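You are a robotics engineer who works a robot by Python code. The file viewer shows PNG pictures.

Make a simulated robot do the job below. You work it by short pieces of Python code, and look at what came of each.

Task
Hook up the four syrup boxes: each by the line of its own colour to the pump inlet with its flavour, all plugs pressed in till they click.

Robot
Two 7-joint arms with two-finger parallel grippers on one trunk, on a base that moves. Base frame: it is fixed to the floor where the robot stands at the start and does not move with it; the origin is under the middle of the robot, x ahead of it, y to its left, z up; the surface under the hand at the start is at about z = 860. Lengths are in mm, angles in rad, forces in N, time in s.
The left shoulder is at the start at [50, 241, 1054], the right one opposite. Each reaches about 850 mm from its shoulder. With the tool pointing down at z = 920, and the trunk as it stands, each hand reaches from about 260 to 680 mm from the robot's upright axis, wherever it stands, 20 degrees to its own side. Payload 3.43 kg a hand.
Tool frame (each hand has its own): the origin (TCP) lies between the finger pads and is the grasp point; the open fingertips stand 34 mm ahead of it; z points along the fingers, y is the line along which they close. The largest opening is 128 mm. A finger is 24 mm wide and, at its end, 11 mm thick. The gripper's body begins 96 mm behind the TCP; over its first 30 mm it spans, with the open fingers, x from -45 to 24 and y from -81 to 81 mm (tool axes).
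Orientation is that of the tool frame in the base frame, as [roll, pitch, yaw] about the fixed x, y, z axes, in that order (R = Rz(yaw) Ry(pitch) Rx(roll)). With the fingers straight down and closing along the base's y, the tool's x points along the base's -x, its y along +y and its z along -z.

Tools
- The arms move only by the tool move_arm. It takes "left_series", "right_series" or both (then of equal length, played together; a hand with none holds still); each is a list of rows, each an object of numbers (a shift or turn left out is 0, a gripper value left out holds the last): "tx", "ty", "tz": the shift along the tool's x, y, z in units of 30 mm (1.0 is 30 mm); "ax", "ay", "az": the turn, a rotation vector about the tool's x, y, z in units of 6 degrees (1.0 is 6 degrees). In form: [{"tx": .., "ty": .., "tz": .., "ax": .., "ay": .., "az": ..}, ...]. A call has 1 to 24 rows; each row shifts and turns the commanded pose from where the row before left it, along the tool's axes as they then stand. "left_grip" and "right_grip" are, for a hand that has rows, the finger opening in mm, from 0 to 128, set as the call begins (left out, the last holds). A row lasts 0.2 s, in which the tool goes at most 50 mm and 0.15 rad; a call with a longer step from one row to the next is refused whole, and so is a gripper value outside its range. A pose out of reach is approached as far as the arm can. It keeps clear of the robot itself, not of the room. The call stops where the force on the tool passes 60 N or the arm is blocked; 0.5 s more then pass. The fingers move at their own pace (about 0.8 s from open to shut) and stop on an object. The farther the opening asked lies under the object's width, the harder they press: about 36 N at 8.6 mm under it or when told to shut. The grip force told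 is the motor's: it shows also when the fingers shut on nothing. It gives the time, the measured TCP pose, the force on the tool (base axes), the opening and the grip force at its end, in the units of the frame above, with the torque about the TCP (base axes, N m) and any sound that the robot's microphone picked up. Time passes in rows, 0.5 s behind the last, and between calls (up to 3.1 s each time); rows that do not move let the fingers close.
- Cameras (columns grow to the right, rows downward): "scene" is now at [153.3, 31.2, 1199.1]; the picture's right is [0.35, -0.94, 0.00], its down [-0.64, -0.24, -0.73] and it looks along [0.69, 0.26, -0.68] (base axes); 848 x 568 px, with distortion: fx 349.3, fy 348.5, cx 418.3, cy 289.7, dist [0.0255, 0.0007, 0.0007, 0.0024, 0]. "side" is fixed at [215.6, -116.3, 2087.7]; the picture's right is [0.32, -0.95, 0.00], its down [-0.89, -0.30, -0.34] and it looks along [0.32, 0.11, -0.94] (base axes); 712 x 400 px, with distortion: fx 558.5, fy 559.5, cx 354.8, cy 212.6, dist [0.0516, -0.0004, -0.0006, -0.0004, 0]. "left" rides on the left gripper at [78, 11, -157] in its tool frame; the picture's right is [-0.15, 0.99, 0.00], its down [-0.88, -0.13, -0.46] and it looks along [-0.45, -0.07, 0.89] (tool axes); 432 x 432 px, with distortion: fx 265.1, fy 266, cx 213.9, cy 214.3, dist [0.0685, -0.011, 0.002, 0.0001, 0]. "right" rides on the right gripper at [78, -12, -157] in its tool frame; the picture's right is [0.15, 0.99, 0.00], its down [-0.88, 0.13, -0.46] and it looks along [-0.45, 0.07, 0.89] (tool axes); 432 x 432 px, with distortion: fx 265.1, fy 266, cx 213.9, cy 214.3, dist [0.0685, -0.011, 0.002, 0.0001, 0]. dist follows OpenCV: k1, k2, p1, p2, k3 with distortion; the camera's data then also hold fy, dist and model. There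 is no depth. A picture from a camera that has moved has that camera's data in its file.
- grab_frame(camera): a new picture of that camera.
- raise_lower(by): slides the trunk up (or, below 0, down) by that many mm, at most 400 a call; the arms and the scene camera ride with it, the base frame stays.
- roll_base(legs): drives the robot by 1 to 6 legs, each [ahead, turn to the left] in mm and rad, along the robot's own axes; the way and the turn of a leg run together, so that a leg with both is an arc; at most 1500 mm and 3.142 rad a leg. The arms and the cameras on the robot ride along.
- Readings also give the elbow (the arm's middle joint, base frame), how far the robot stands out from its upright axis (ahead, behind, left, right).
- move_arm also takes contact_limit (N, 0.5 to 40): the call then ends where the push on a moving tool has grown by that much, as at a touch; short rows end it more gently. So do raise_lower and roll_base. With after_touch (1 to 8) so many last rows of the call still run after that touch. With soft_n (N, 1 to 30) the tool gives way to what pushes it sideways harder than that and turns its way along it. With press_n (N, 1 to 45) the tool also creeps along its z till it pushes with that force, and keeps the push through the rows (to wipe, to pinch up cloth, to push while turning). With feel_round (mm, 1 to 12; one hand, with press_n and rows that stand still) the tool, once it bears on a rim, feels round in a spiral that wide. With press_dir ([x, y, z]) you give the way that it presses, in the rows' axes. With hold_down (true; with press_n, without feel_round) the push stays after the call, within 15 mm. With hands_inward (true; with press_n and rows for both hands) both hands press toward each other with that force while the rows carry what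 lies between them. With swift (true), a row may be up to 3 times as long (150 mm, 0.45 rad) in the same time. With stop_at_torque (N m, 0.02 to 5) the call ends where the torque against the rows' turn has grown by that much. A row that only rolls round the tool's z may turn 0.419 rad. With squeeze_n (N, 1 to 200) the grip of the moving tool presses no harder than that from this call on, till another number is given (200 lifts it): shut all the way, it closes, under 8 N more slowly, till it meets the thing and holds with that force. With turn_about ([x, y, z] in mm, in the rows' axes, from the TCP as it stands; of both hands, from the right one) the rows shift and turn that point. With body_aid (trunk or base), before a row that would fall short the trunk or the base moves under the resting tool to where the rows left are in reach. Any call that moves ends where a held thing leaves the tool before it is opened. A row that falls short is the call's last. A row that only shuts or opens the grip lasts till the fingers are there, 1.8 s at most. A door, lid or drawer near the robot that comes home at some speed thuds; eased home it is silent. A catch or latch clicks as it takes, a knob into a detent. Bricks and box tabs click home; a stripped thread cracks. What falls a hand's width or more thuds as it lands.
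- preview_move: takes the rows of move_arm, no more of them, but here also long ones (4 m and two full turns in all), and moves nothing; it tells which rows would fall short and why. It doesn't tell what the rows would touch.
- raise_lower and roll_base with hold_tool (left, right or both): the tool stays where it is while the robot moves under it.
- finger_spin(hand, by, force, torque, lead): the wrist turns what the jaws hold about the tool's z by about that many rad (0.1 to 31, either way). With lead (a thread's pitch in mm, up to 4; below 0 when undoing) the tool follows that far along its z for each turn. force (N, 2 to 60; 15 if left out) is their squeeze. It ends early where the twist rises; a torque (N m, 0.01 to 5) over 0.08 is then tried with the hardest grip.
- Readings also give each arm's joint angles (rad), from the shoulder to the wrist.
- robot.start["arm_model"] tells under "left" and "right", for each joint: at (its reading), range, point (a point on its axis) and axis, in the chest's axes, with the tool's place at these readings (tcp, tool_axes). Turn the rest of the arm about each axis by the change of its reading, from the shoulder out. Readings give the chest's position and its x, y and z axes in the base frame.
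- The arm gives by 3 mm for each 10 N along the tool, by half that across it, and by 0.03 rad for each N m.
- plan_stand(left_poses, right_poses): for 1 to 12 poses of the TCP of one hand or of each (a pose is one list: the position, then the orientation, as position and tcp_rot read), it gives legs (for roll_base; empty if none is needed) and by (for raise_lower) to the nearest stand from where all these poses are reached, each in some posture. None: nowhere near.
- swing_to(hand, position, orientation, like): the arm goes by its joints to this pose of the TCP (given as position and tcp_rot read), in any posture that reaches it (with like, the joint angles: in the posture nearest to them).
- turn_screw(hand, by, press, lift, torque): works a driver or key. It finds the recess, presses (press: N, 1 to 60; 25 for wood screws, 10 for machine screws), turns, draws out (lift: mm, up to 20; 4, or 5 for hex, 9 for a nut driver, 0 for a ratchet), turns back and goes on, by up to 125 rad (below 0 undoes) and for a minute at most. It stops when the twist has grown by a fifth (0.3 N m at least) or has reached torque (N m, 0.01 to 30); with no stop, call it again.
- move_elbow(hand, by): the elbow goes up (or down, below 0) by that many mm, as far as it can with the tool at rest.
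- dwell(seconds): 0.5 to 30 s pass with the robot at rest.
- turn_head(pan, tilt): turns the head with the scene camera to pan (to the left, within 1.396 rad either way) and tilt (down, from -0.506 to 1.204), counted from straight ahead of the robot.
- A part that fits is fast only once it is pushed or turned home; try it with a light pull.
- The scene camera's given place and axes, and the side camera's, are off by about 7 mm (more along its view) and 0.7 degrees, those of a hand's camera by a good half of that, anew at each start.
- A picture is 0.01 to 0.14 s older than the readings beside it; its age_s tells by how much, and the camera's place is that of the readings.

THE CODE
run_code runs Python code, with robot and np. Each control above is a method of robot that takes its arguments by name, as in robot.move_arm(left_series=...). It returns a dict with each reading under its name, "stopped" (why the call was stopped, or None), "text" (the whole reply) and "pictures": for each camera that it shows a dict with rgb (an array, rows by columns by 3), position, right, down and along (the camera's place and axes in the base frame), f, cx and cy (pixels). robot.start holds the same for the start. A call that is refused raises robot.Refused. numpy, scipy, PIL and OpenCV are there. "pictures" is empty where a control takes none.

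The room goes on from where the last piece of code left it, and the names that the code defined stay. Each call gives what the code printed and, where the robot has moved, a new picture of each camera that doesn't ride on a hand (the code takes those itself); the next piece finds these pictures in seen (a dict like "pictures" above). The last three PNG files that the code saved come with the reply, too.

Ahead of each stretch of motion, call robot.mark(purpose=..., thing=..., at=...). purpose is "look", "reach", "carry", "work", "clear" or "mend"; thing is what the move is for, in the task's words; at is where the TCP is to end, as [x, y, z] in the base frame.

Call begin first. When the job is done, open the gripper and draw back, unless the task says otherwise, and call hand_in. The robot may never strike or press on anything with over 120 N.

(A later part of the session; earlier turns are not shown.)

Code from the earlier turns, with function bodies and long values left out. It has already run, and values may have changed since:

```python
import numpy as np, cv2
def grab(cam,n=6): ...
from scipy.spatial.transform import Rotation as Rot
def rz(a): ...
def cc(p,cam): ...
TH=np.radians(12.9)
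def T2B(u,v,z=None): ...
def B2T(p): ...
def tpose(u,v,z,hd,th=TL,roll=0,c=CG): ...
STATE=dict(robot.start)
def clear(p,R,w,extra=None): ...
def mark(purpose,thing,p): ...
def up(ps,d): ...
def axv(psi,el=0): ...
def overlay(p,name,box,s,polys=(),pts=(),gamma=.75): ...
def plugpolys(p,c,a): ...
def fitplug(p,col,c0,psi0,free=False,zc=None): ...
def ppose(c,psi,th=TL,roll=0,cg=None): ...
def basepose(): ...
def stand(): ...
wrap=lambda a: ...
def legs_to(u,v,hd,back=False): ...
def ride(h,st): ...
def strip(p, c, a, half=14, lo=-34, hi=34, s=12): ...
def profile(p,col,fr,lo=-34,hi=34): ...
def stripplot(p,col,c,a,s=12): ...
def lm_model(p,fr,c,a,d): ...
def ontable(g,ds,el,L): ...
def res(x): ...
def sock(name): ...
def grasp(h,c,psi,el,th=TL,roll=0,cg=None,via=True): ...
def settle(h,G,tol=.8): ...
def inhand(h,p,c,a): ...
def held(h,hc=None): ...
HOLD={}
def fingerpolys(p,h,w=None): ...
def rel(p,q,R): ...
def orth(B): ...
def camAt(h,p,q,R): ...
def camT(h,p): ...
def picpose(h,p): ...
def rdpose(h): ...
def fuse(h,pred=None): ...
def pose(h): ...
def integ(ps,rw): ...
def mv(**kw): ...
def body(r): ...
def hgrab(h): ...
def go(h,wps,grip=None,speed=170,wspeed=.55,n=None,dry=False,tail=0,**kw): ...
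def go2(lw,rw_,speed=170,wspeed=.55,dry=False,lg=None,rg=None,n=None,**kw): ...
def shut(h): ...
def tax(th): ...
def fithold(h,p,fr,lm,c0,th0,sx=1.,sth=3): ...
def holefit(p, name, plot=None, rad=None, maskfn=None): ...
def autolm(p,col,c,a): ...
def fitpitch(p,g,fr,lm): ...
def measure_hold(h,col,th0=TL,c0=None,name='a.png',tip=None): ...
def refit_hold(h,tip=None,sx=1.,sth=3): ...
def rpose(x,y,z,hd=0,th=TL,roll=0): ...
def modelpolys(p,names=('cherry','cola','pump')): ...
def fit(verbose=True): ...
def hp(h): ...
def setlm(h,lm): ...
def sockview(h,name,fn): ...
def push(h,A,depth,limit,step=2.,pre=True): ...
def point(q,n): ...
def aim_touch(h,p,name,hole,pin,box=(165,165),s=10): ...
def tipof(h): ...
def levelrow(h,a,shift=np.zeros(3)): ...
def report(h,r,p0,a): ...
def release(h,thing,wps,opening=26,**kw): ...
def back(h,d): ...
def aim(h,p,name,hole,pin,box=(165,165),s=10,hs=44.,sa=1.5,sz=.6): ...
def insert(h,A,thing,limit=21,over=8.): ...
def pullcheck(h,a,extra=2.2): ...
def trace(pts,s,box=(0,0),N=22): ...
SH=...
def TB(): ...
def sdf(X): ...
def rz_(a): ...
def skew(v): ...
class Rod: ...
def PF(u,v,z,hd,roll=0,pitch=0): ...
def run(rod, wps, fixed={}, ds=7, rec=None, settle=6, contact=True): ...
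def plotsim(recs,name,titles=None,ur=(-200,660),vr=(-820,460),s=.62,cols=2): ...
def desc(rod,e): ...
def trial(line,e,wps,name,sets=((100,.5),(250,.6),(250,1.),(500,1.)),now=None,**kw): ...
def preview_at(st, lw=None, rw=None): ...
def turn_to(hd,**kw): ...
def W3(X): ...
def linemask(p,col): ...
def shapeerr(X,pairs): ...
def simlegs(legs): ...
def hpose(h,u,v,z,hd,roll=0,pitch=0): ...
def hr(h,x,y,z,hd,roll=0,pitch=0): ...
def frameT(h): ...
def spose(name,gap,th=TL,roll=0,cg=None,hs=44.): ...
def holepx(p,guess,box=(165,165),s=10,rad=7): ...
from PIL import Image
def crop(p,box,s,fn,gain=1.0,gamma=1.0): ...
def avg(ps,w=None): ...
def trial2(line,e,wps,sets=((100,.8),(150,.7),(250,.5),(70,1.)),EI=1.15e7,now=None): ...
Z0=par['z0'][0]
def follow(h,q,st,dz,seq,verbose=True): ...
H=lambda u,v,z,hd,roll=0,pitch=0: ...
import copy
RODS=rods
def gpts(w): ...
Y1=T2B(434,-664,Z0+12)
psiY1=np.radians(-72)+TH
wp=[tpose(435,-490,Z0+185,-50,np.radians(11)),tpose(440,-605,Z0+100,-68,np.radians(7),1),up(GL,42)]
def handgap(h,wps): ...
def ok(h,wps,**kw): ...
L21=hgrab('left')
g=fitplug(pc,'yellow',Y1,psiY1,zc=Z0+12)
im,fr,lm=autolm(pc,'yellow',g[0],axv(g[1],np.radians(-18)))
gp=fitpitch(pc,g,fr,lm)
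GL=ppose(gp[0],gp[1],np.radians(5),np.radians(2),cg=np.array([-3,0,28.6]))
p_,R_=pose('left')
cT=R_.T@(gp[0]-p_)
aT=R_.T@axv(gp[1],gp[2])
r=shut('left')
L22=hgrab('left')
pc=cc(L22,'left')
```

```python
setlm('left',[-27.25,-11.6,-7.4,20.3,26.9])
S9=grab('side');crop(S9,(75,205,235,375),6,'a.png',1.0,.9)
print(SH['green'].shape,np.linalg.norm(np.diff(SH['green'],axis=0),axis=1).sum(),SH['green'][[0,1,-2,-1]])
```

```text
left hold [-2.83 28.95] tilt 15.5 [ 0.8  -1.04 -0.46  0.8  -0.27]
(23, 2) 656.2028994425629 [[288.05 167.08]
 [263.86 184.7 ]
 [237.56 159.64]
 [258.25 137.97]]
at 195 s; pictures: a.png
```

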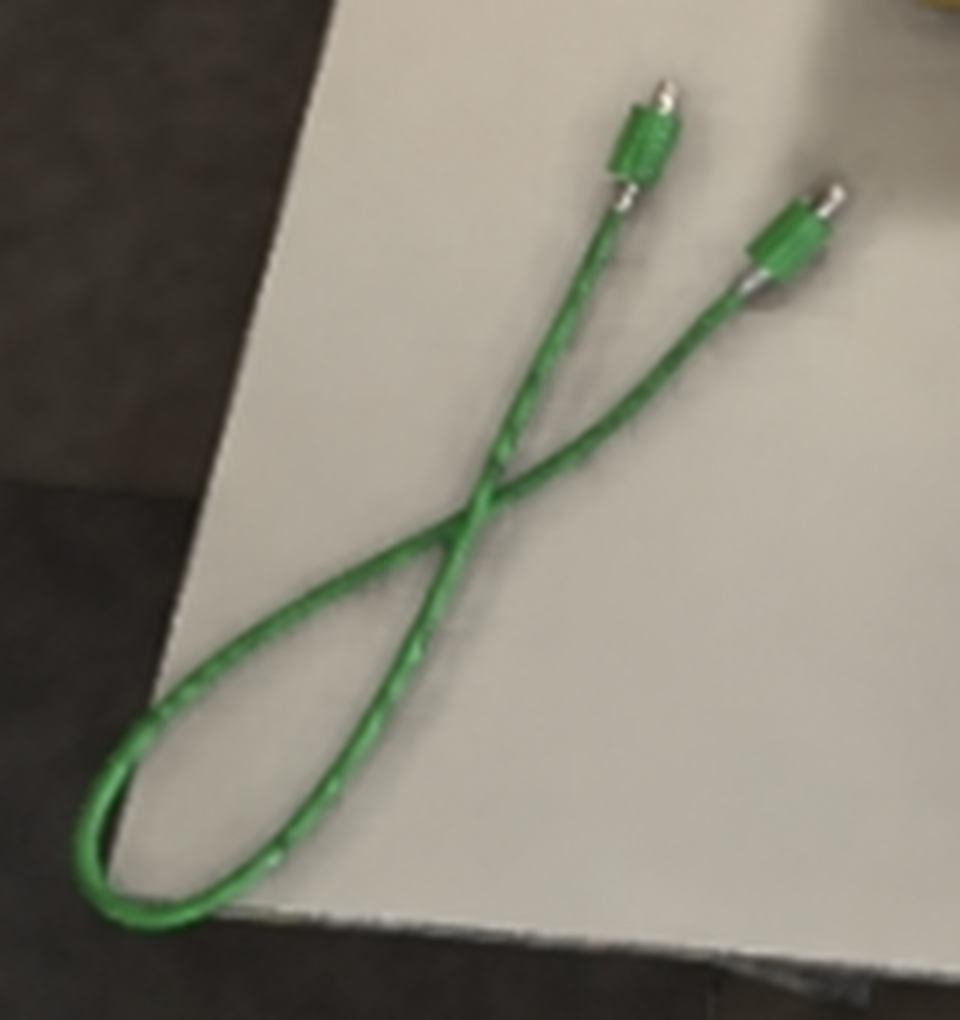

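```python
GN=trace([(742,290),(660,378),(580,452),(480,512),(360,570),(250,638),(150,718),(98,800),(88,860),(120,910),(180,912),(260,870),(340,772),(410,660),(470,525),(530,385),(618,212)],6,(75,205))
print(GN[[0,1,-2,-1]],np.linalg.norm(np.diff(GN,axis=0),axis=1).sum())
RECS=[];TT=[]
cands={
'X1 g2 R':(-1,[PF(292,268,70,-10),PF(280,170,170,-30),PF(230,20,200,-45)]),
'X2 g2 R':(-1,[PF(292,268,70,-10),PF(240,170,170,-40),PF(130,0,190,-80)]),
'X3 g2 inlet':(-1,[PF(292,268,70,-10),PF(290,170,190,-20),PF(310,-50,200,-20),PF(325,-102,100,0),PF(345,-102,44,0)]),
'Y1 g1 R':(0,[PF(265,195,60,-37),PF(280,100,180,-50),PF(280,-30,200,-50)]),
'Y2 g1 inlet':(0,[PF(265,195,60,-37),PF(280,100,180,-40),PF(310,-60,200,-20),PF(325,-102,100,0),PF(345,-102,44,0)]),
'Z g2 box':(-1,[PF(285,268,70,-10),PF(200,170,150,-40),PF(50,60,170,-50),PF(-30,-20,120,-10),PF(0,-33,44,0)]),
}
for k,(e,w) in cands.items():
    print(k);rc,tt,_=trial2('green',e,w,sets=((100,.5),(200,.5)),now=GN);RECS+=rc;TT+=[k+' '+t for t in tt]
plotsim(RECS,'a.png',TT,ur=(-220,520),vr=(-260,520),s=.55,cols=4)
```

```text
[[237.88 227.04]
 [212.23 240.65]
 [235.69 287.77]
 [263.42 279.07]] 636.347056667219
X1 g2 R
mp100 mu0.5 free [334. 222.  11.] hd 15 el -10
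mp200 mu0.5 free [332. 227.  10.] hd 16 el -10
X2 g2 R
mp100 mu0.5 free [332. 203.  10.] hd 2 el -8
mp200 mu0.5 free [311. 228.  10.] hd 9 el -9
X3 g2 inlet
mp100 mu0.5 free [337. 111.  14.] hd 26 el -27
mp200 mu0.5 free [325. 131.  14.] hd 37 el -28
Y1 g1 R
mp100 mu0.5 free [335.  59.  12.] hd -14 el -18
mp200 mu0.5 free [335. 155.  11.] hd 15 el -18
Y2 g1 inlet
mp100 mu0.5 free [335.  96.  10.] hd 14 el -14
mp200 mu0.5 free [338. 159.  11.] hd 35 el -17
Z g2 box
mp100 mu0.5 free [-2. 91.  5.] hd 32 el 23
mp200 mu0.5 free [ -3. 130.   5.] hd 37 el 24
at 195 s; pictures: a.png
```

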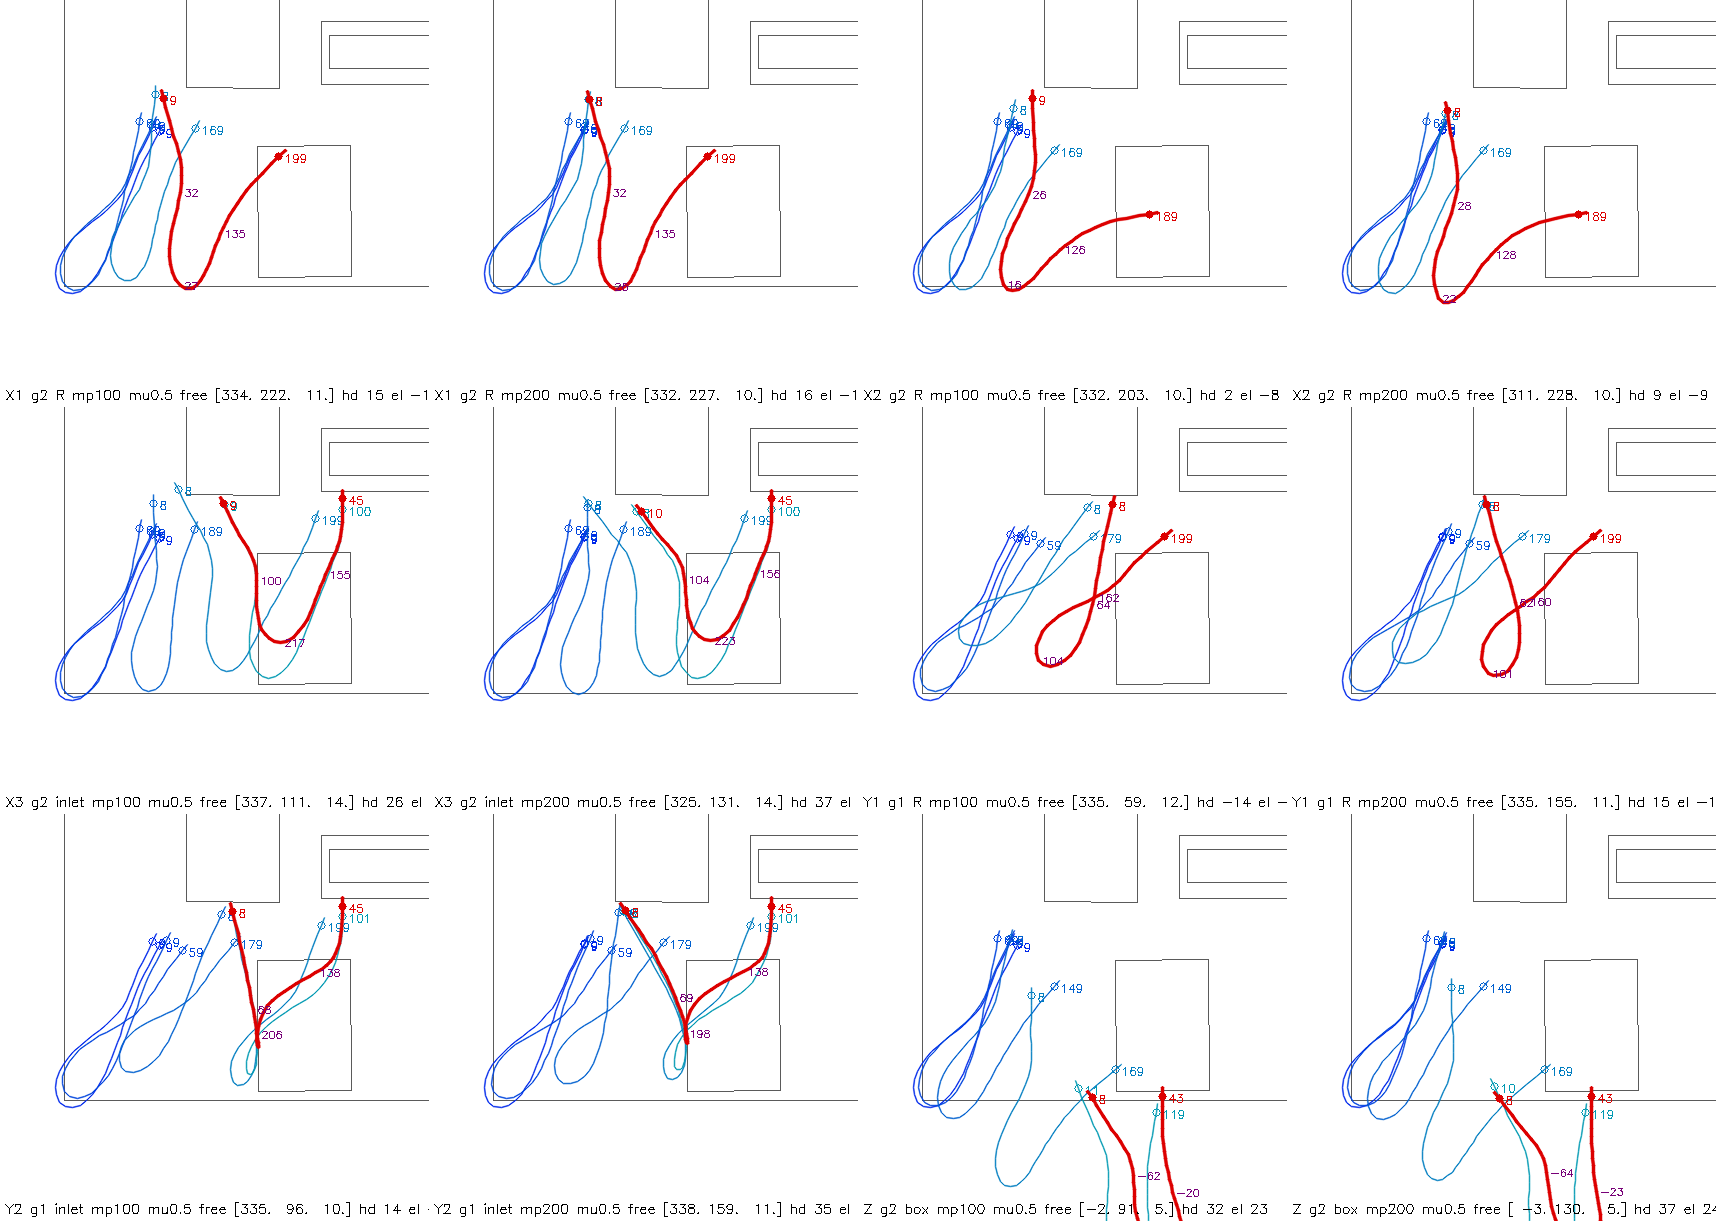

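```python
HL=lambda u,v,z,hd,roll=0,pitch=0:hpose('left',u,v,Z0+z,hd,roll,pitch)
PL=spose('lemon',21,**hp('left'));PR=spose(2,21,**hp('right'))
PLh=spose('lemon',-8,**hp('left'));PRh=spose(2,-8,**hp('right'))
print(B2T(PL[0]),B2T(PR[0]),{k:round(v) for k,v in clear(*PL,18).items() if v<60},{k:round(v) for k,v in clear(*PR,18).items() if v<60})
G2=tpose(289,275,Z0+9.3,-10);G1=tpose(300,220,Z0+9.3,5)
for st in[(-225,45,16),(-225,35,12),(-225,55,19),(-225,35,25)]:
    print('yellow',end=' ');preview_at(st,lw=[up(PL,250),PL,PLh],rw=[up(PR,250),PR,PRh])
    print('green',end=' ');preview_at(st,lw=[tpose(150,480,Z0+260,20)],rw=[tpose(250,50,Z0+250,0),up(G2,80),G2])
```

```text
[315.04  97.67 930.91] [ 318.19 -221.99  931.97] {'table': 35, 'lime': 31, 'lemon': 25} {'table': 36, 'lime': 43, 'cherry': 40, 'pump': 29, 'heads': 51}
yellow (-225, 45, 16) every row is in reach
green (-225, 45, 16) every row is in reach
yellow (-225, 35, 12) every row is in reach
green (-225, 35, 12) right hand would fall short: row 16, 17, 18, 19, 20 (row 16: the arm would meet the robot's body; short by 17.0 mm and 0.017 rad; no clear posture reaches the last pose from here; it does with the base 100.0 mm ahead and 0.0 to the left; it does with the tool turned by [0.209, -0.14, 0.07] rad about the base axes; with body_aid the robot looks for a place from which the rows are in reach)
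yellow (-225, 55, 19) left hand would fall short: row 9, 10, 11, 12, 13, 14 (row 9: the arm would meet the robot's body; short by 24.0 mm and 0.052 rad; no clear posture reaches the last pose from here; it does with the base 100.0 mm ahead and 0.0 to the left; it does with the tool turned by [-0.209, 0.122, -0.07] rad about the base axes; with body_aid the robot looks for a place from which the rows are in reach)
green (-225, 55, 19) every row is in reach
yellow (-225, 35, 25) left hand would fall short: row 8, 9, 10, 11, 12, 13, 14, 15, 16, 19, 20 (row 8: the arm would meet the robot's body; short by 30.0 mm and 0.035 rad; no clear posture reaches the last pose from here; it does with the base 100.0 mm ahead and 0.0 to the left; it does with the tool turned by [-0.314, -0.419, 0.0] rad about the base axes; with body_aid the robot looks for a place from which the rows are in reach)
green (-225, 35, 25) every row is in reach
at 195 s; pictures: scene, side
```

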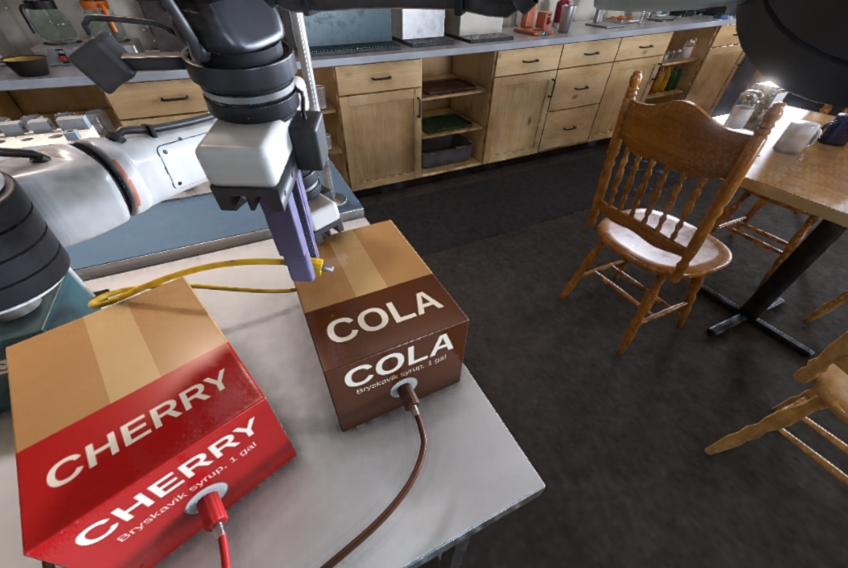

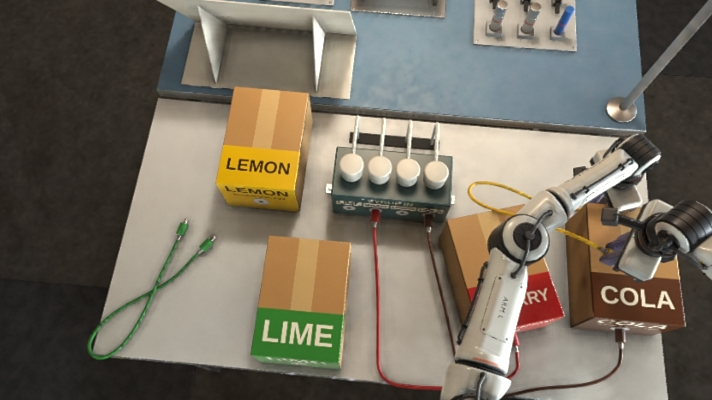

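```python
CL=hr('left',530,20,Z0+310,-15);CR=hr('right',470,-290,Z0+310,-15)
print(B2T(CL[0]),B2T(CR[0]))
LW=[HL(434,-657,75,-72,1,-5),HL(410,-650,180,-66,-5,0),HL(340,-680,275,-54,-3,0),CL]
RW=[H(245,-670,220,-108,-6,-12),H(205,-760,275,-88,-3,-8),H(140,-880,305,-62,0,-3),CR]
go2(LW,RW,dry=True)
def toPF(h,ps):
    c=ps[0]+ps[1]@HOLD[h][0];a_=ps[1]@HOLD[h][1];y=ps[1][:,1];F=np.stack([a_,y,np.cross(a_,y)],1);return np.r_[B2T(c)[:2],c[2]-Z0],rz(-TH)@F
rod=copy.deepcopy(RODS[1]);rec=[rod.X()]
F0=rod.frame(0);Fl=toPF('left',pose('left'))[1];tw=Fl.T@F0;ang=np.arctan2(tw[2,1],tw[1,1]);print('twist',np.degrees(ang));RX=Rot.from_rotvec([ang,0,0]).as_matrix()
fl=lambda ps:(toPF('left',ps)[0],toPF('left',ps)[1]@RX)
run(rod,{0:[fl(x) for x in[pose('left')]+LW],-1:[toPF('right',x) for x in[pose('right')]+RW]},rec=rec)
print('lowest',rod.X()[:,2].min());rodC=copy.deepcopy(rod)
plotsim([rec],'a.png',ur=(-300,660),vr=(-1150,-100),s=.8,cols=1)
```

```text
[ 261.5  -730.13 1196.91] [  74.9  -984.79 1197.97]
rows 17 clear {'table': 8, 'cola': 9}
rows 17 clear {'cola': 46}
hand gap 46
every row is in reach
twist -15.495857442477353
lowest 236.24949794057068
at 195 s; pictures: scene, side, a.png
```

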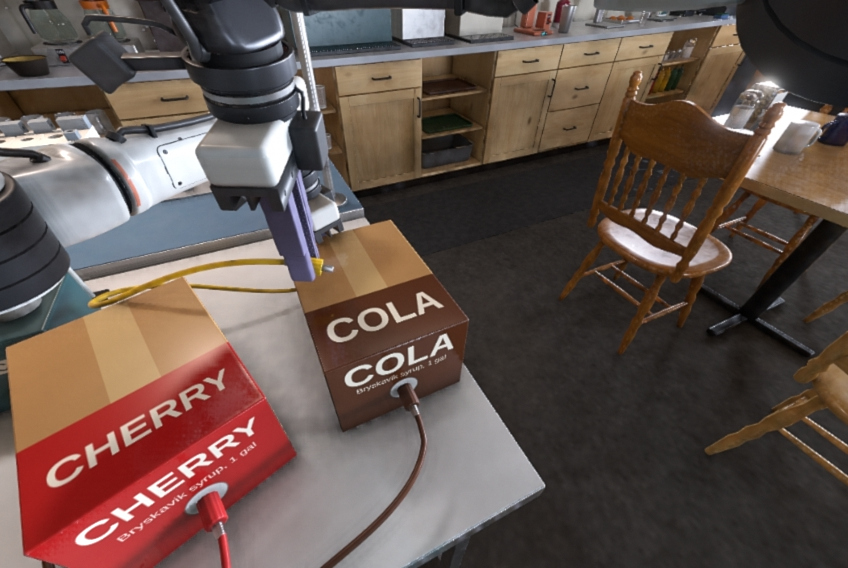

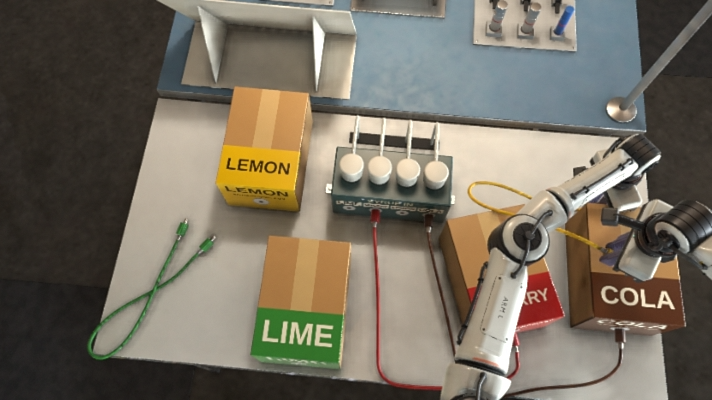

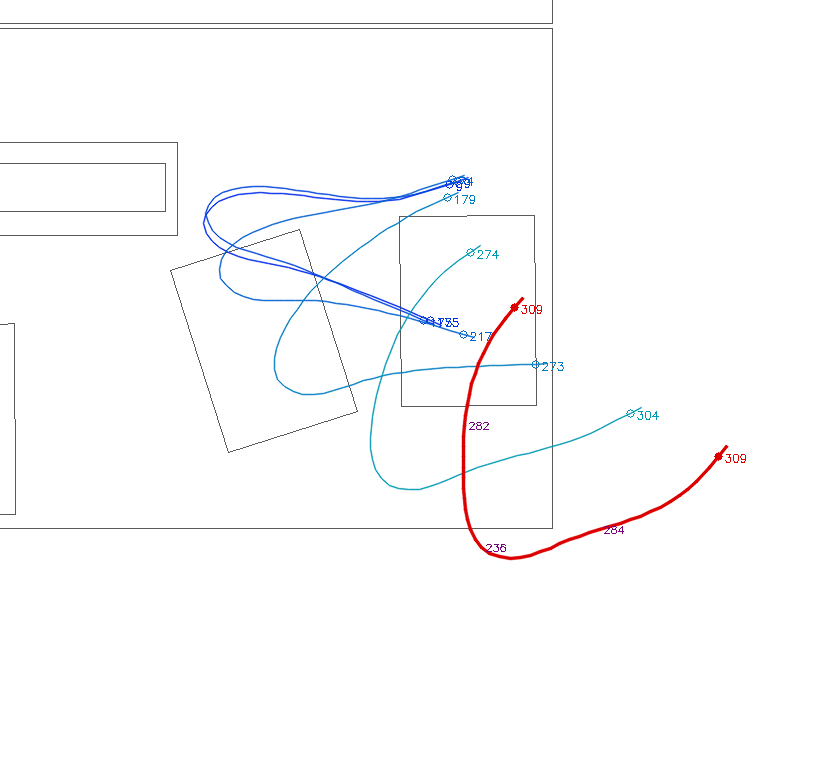

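```python
mark('carry','yellow line',CL[0])
r=go2(LW,RW,speed=160)
print(STATE['stands out'],STATE['chest position'])
```

```text
rows 18 clear {'table': 8, 'cola': 9}
rows 18 clear {'cola': 45}
hand gap 46
stopped None | t 199.3 left [ 683.7  -593.82 1196.79] T [ 261.54 -731.47 1196.79] rot [-3.142, 0.272, 2.665] F [0.0, -0.1, -0.6] w 17.3 35.8 elb [531.9, -301.6, 1314.6]
stopped None | t 199.3 right [ 559.19 -882.39 1198.44] T [  75.76 -984.96 1198.44] rot [-3.137, 0.243, 2.669] F [0.4, 0.1, -0.3] w 17.3 35.8 elb [275.2, -996.0, 1303.9]
  err [ 0.33 -1.3  -0.12] [0.87 0.02 0.47]
[543.0, 280.0, 337.0, 526.0] [172.9, -504.0, 1145.3]
at 199 s; pictures: scene, side
```

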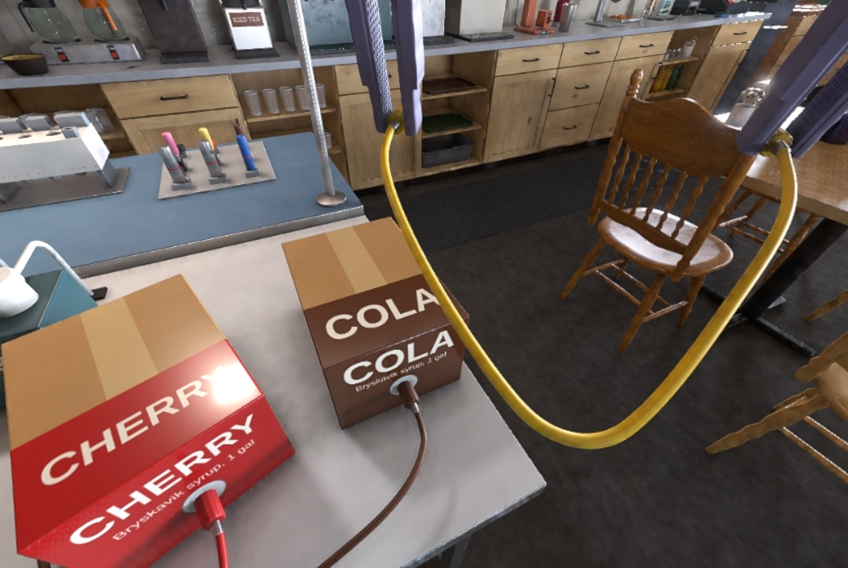

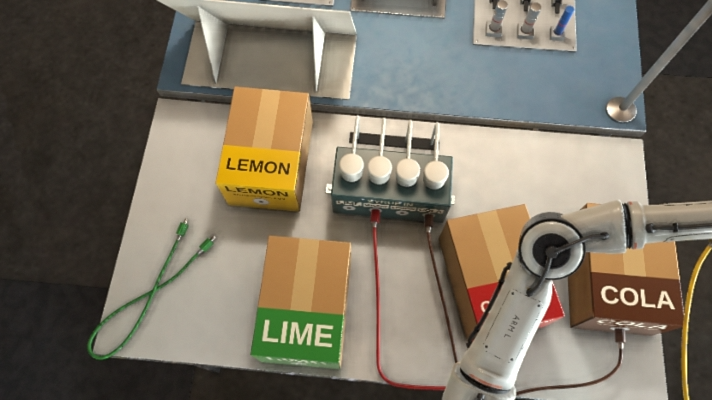

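```python
lg=legs_to(-226,43,15);print(lg)
mark('carry','yellow line',ride('left',(-226,43,15)))
r=body(robot.roll_base(legs=lg));print(r['stopped'],stand(),r['text'].split('\n')[-1])
print(STATE['left_gripper_width'],STATE['right_gripper_width'],STATE['chest position'])
```

```text
[[0, 2.022700903762411], [572.5853305835967, 0], [0, -1.3217540424559933]]
None [-223.07   43.5    15.98] head pan, tilt: [0.002, 0.749]
17.3 17.3 [40.6, 48.9, 1145.4]
at 211 s; pictures: scene, side
```

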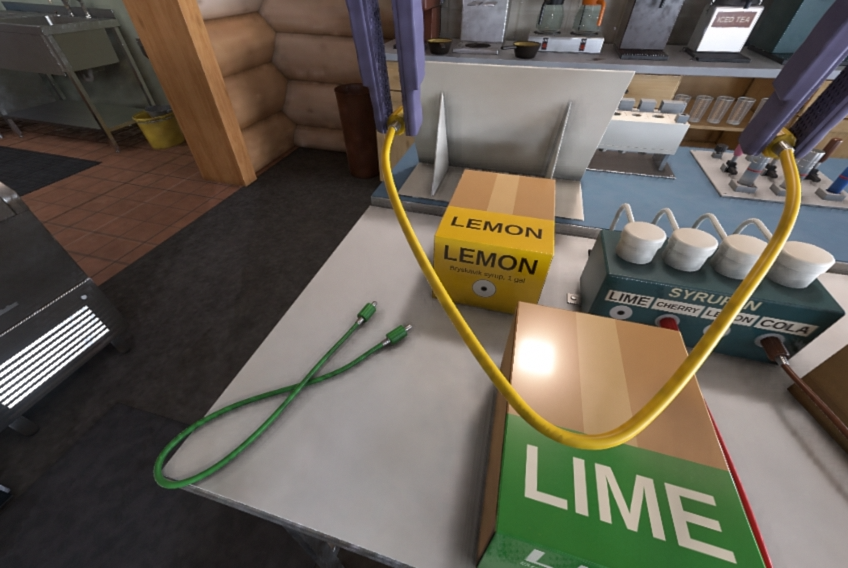

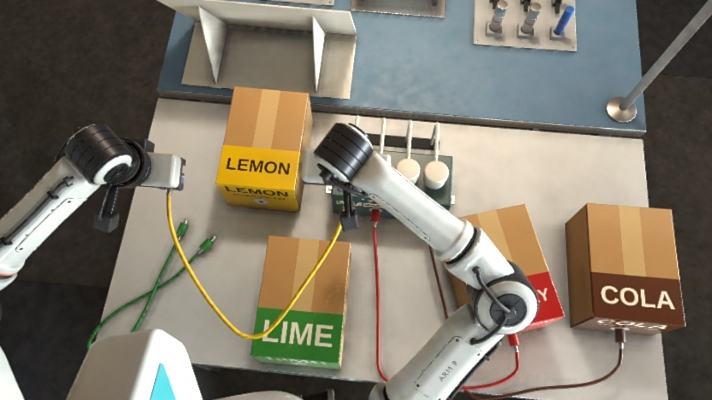

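```python
def along(ps,d,z=0): return ps[0]+T2B(d,0,z)-T2B(0,0,0),ps[1]
LW=[HL(290,130,235,0),HL(308,99,120,0),PL];RW=[H(305,-190,235,0),H(312,-221,120,0),PR]
go2(LW,RW,dry=True)
rod=copy.deepcopy(rodC)
# move the rod rigidly with the drive
c0,F0_=toPF('left',pose('left'));A_=rz(np.radians(15.98+25.16));rod.x0=c0.copy();rod.R=A_@rod.R
rec=[rod.X()]
run(rod,{0:[fl(x) for x in[pose('left')]+LW+[PLh]],-1:[toPF('right',x) for x in[pose('right')]+RW+[PRh]]},rec=rec);rodY=rod
plotsim([rec],'a.png',ur=(-100,560),vr=(-450,450),s=.9,cols=1);print(rod.X()[3:-3:3].round())
```

```text
rows 12 clear {'table': 35, 'lime': 31, 'lemon': 25}
rows 12 clear {'table': 36, 'lime': 43, 'cherry': 40, 'pump': 29, 'heads': 51}
hand gap 152
every row is in reach
[[ 317.   96.   46.]
 [ 278.   90.   57.]
 [ 243.   80.   78.]
 [ 213.   66.  102.]
 [ 185.   46.  126.]
 [ 160.   19.  145.]
 [ 137.  -13.  159.]
 [ 123.  -50.  165.]
 [ 132.  -86.  152.]
 [ 155. -113.  131.]
 [ 182. -134.  108.]
 [ 209. -158.   87.]
 [ 238. -183.   69.]
 [ 270. -204.   55.]
 [ 308. -218.   46.]]
at 214 s; pictures: scene, side, a.png
```

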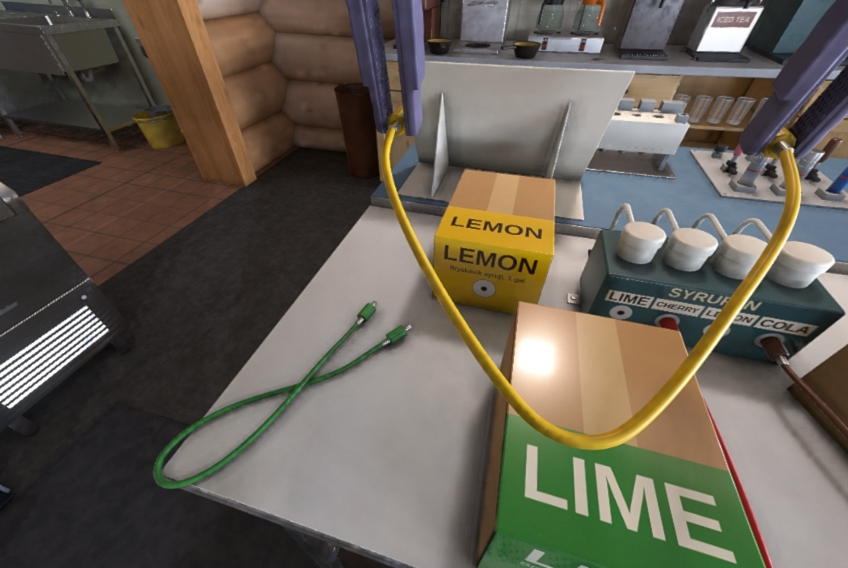

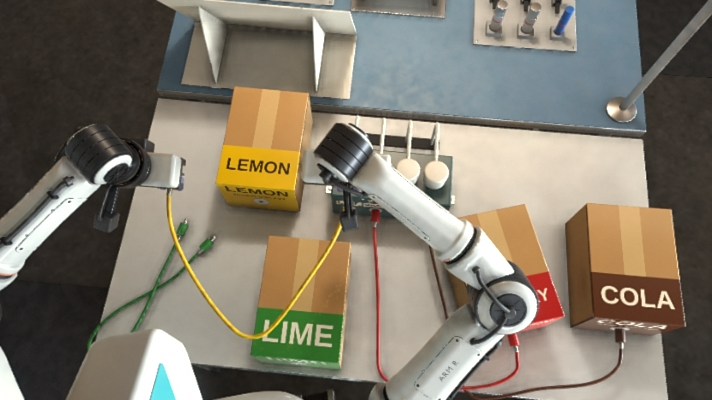

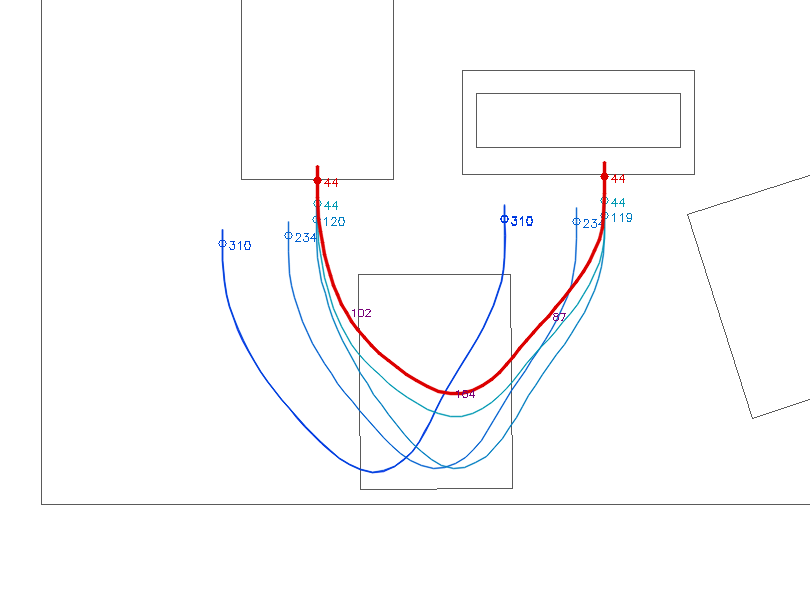

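```python
mark('carry','yellow line',PL[0])
r=go2(LW,RW,speed=150)
L23=sockview('left','lemon','a.png');R17=sockview('right',2,'b.png')
```

```text
rows 14 clear {'table': 35, 'lime': 31, 'lemon': 25}
rows 14 clear {'table': 36, 'lime': 43, 'cherry': 40, 'pump': 29, 'heads': 51}
hand gap 152
stopped None | t 217.4 left [551.52 226.68 930.65] T [315.88  97.83 930.65] rot [3.14, 0.266, -2.921] F [0.3, -0.4, 0.8] w 17.3 35.6 elb [253.6, 392.8, 1191.5]
stopped None | t 217.4 right [625.38 -84.31 932.69] T [ 318.44 -221.8   932.69] rot [-3.141, 0.236, -2.917] F [0.4, 0.1, 0.4] w 17.3 36.2 elb [419.9, -353.3, 1175.9]
  err [ 0.78  0.35 -0.26] [0.2  0.24 0.72]
at 218 s; pictures: scene, side, a.png, b.png
```

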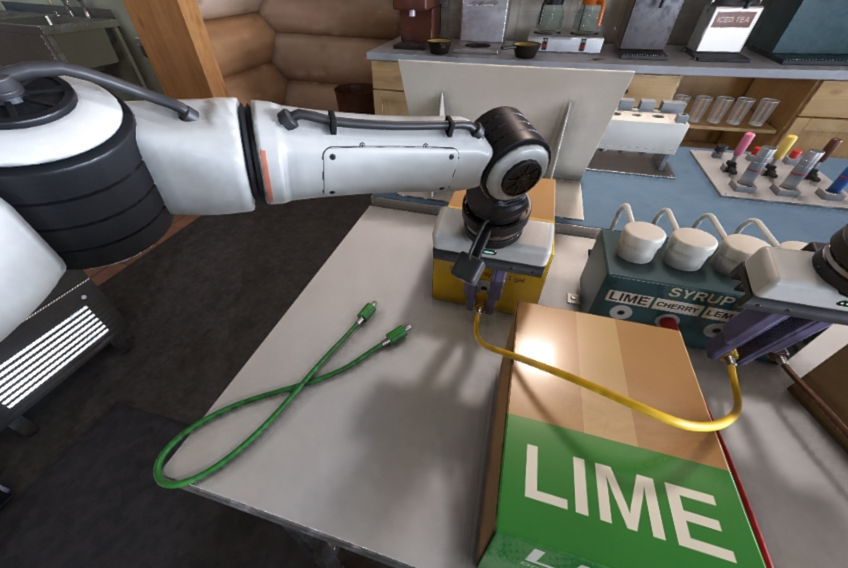

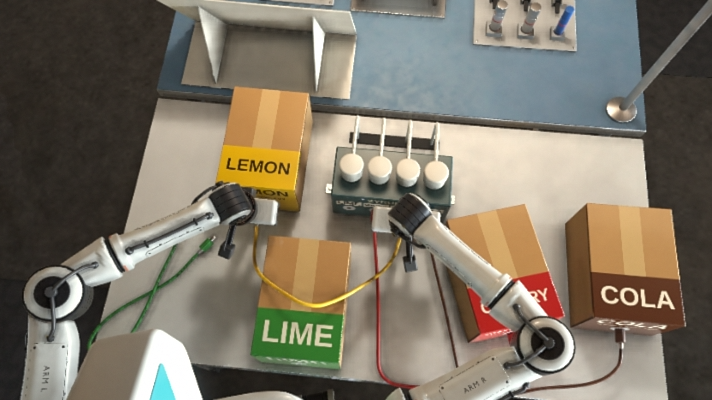

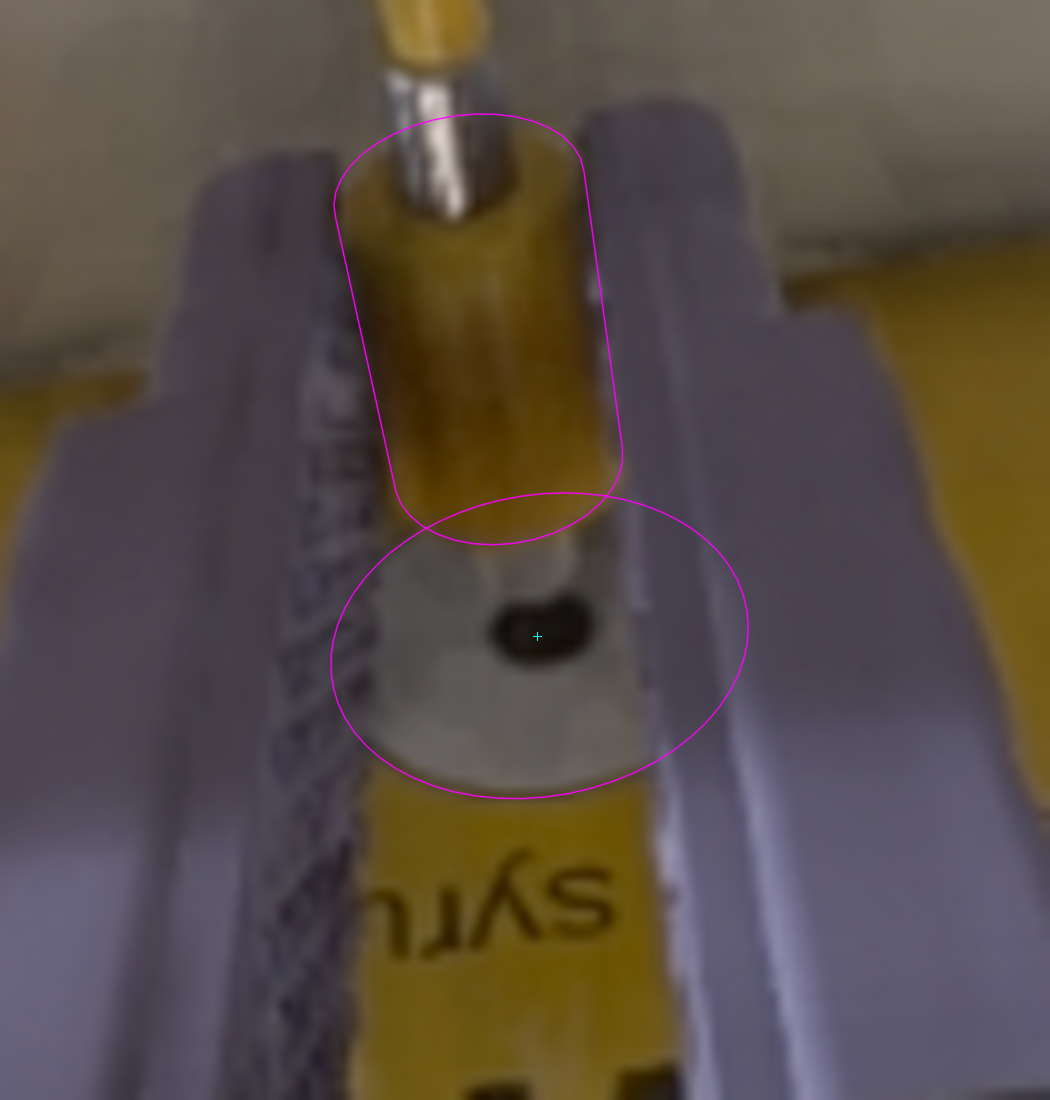

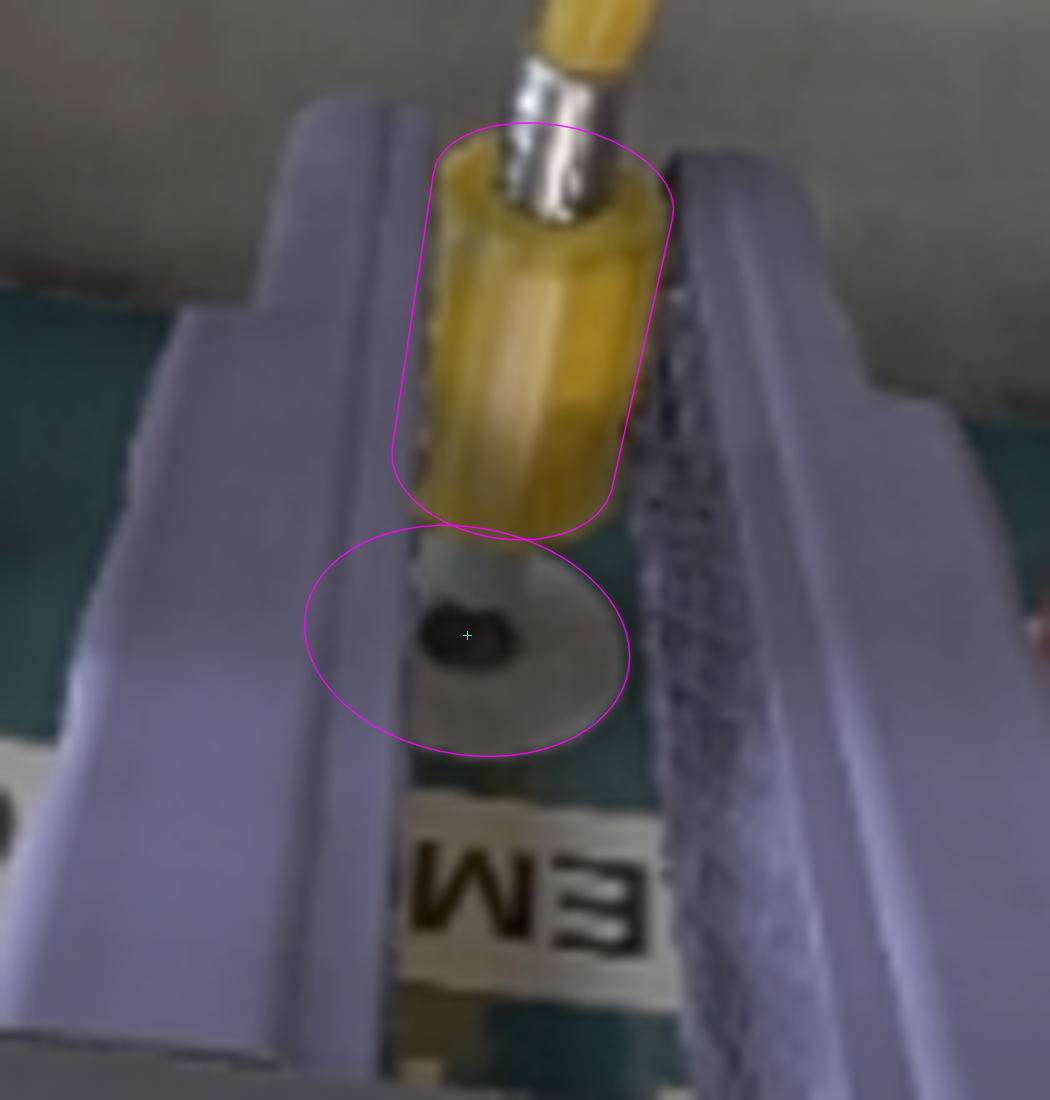

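```python
AL=aim('left',L23,'lemon',(541,630),(527,562));AR=aim('right',R17,2,(468,636),(483,556))
r=insert('left',AL,'yellow line: plug into the lemon box',limit=22)
L24=sockview('left','lemon','a.png')
```

```text
left lemon hole-model (axial,left,up) [-1.06  0.44 -0.17] pin lat 0.2 | tip->hole [4.66 0.15 0.19] axis err deg (yaw,pitch) [-0.1  -0.14]
right 2 hole-model (axial,left,up) [-0.11  0.04 -0.02] pin lat -0.2 | tip->hole [ 6.19  0.03 -0.67] axis err deg (yaw,pitch) [-0.03 -0.1 ]
went 13.9 side [-0.08  0.34  0.3 ] F axial -15.0 F [-15.2, -1.0, 0.9] M [0.0, 0.4, 0.12] axis [-0.17  0.76  0.16]
  > time: 221.2
  > heard: snap
at 221 s; pictures: scene, side, a.png
```

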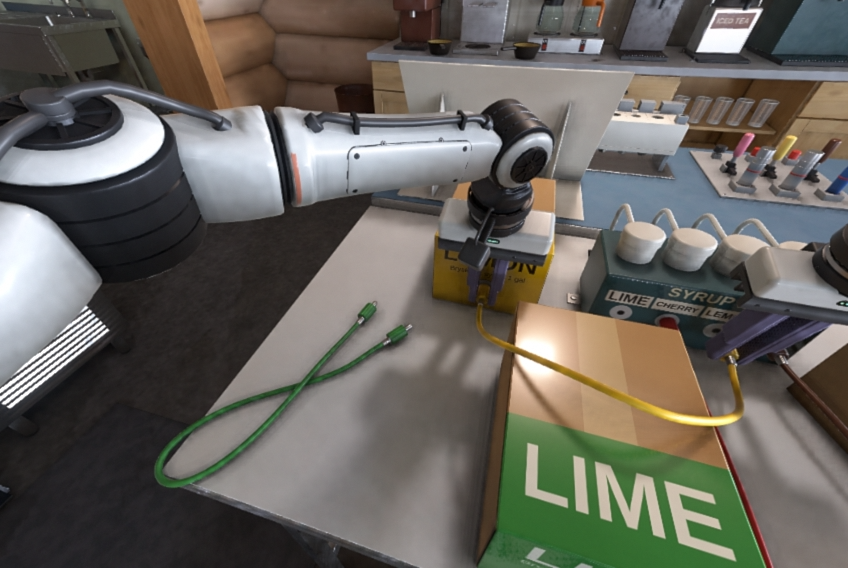

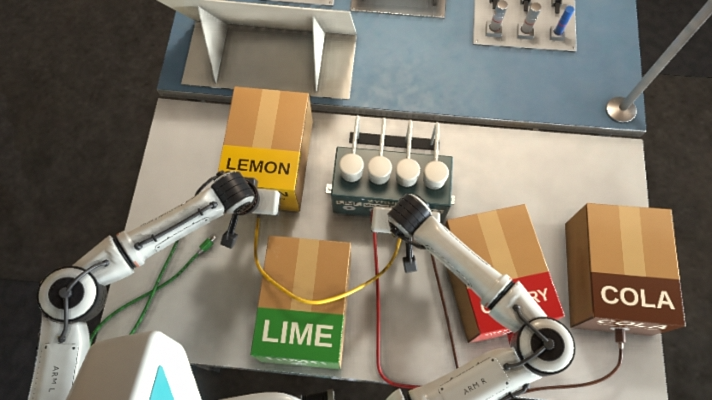

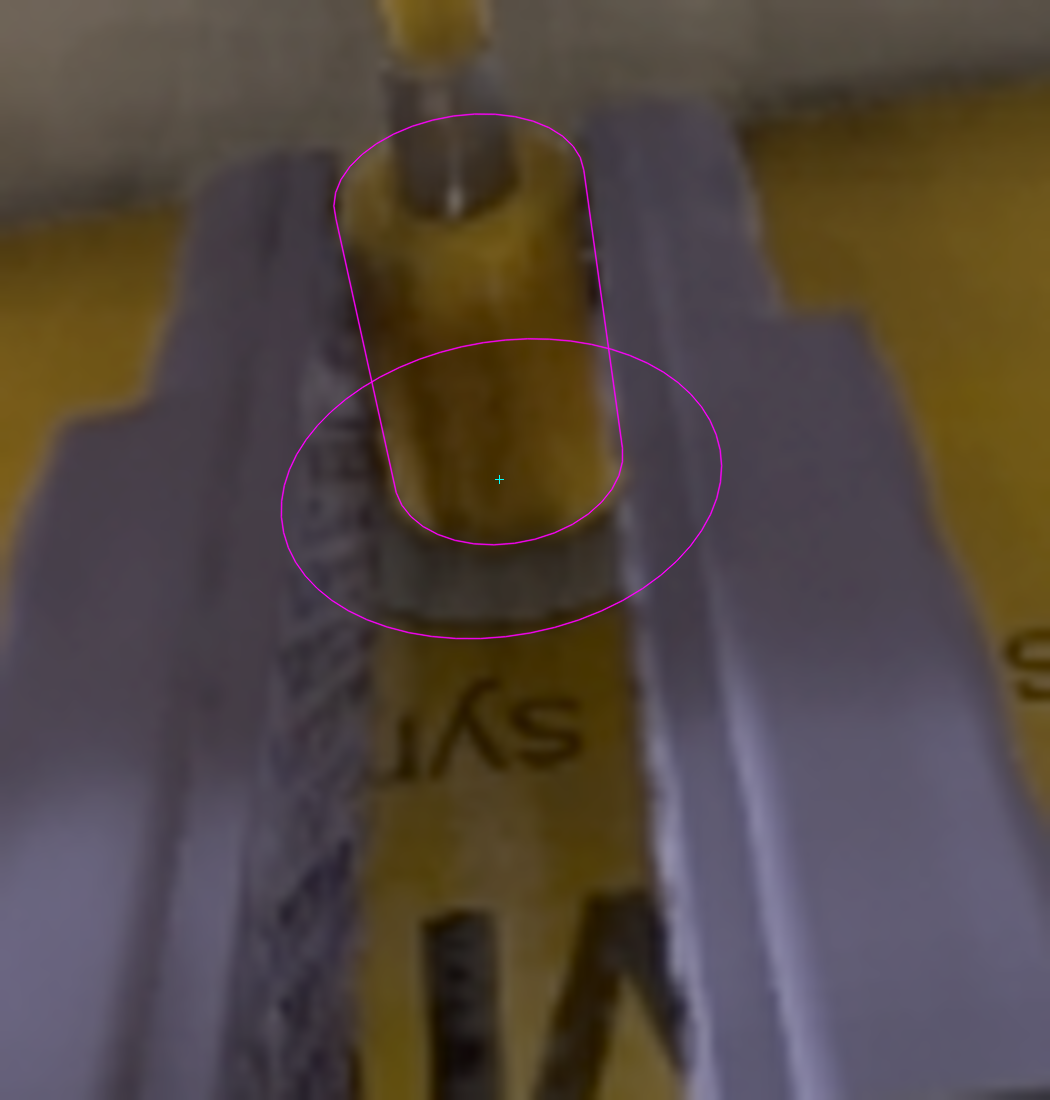

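```python
mark('work','yellow line: light pull on the plug in the lemon box',pose('left')[0]-AL[2]*2)
r=pullcheck('left',AL[2],2.0)
WL=tpose(235,490,Z0+170,5)
p_,R_=pose('left')
wpl=[(p_-R_[:,2]*45,R_),(p_-R_[:,2]*45+T2B(-12,35,95)-T2B(0,0,0),R_),WL]
print(ok('left',wpl,grip=28))
```

```text
went 0.6 side [ 0.12 -0.55  0.01] F axial 3.0 F [3.0, 0.5, 1.4] M [0.01, 0.07, 0.04] axis [ 0.12 -0.53  0.19]
  > time: 222.3
['left_mean force: [2.31, 0.81, 1.63]']
rows 20 clear {'table': 39, 'lime': 44, 'lemon': 6}
every row is in reach
True
at 222 s; pictures: scene, side
```

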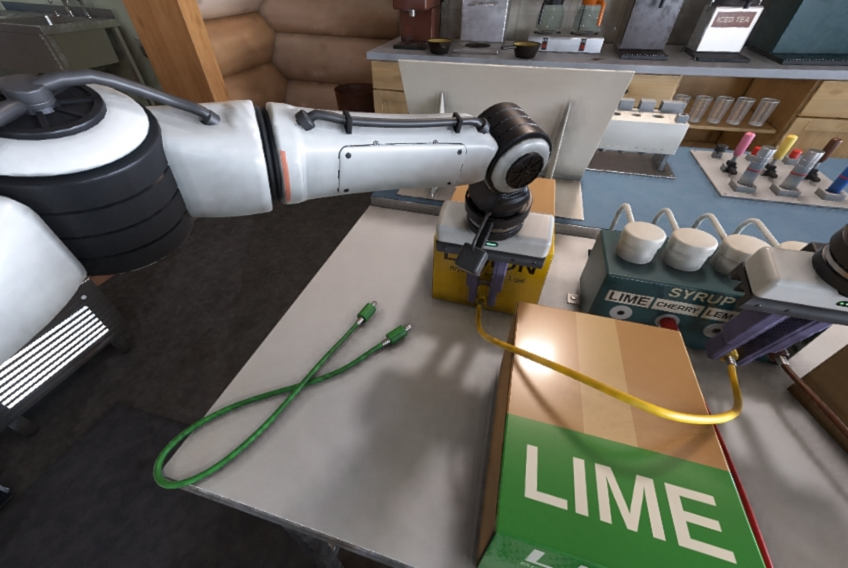

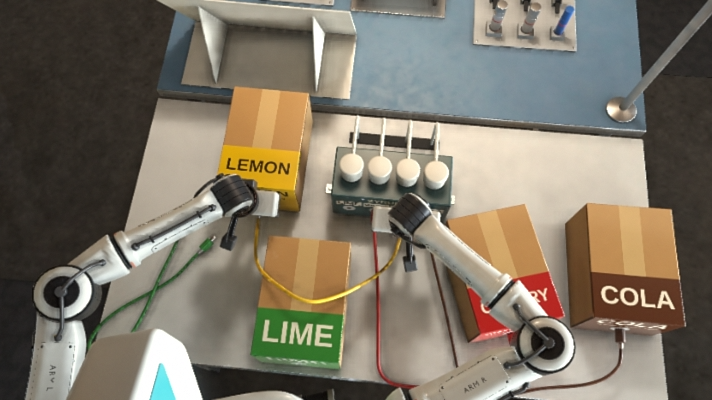

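```python
r=release('left','yellow line',wpl,opening=28)
R17=sockview('right',2,'b.png');print(holepx(R17,(468,636)))
AR=aim('right',R17,2,(468,636),(483,556))
r=insert('right',AR,'yellow line: plug into the lemon inlet',limit=22)
R18=sockview('right',2,'a.png')
```

```text
open 28.3 [0.1, -0.9, 0.0]
rows 20 clear {'table': 39, 'lime': 43, 'lemon': 7}
stopped None | t 227.6 left [ 376.18  587.97 1055.46] T [ 225.62  489.15 1055.46] rot [-3.133, 0.264, -2.832] F [-0.8, 0.0, -0.4] w 28.3 0.1 elb [23.1, 579.5, 1222.1]
  err [ 0.6   0.16 -0.19] [-0.19 -0.14 -0.12]
(np.float64(468.2103421569441), np.float64(641.5622078389069))
right 2 hole-model (axial,left,up) [0.06 0.88 0.01] pin lat -0.2 | tip->hole [ 6.26  0.03 -0.75] axis err deg (yaw,pitch) [-0.07 -0.16]
went 14.9 side [ 0.19 -0.82 -0.4 ] F axial -15.4 F [-15.0, -3.3, 4.9] M [-0.07, 0.32, -0.09] axis [-0.16  0.69 -0.21]
  > time: 230.7
  > heard: snap
at 231 s; pictures: scene, side, b.png, a.png
```

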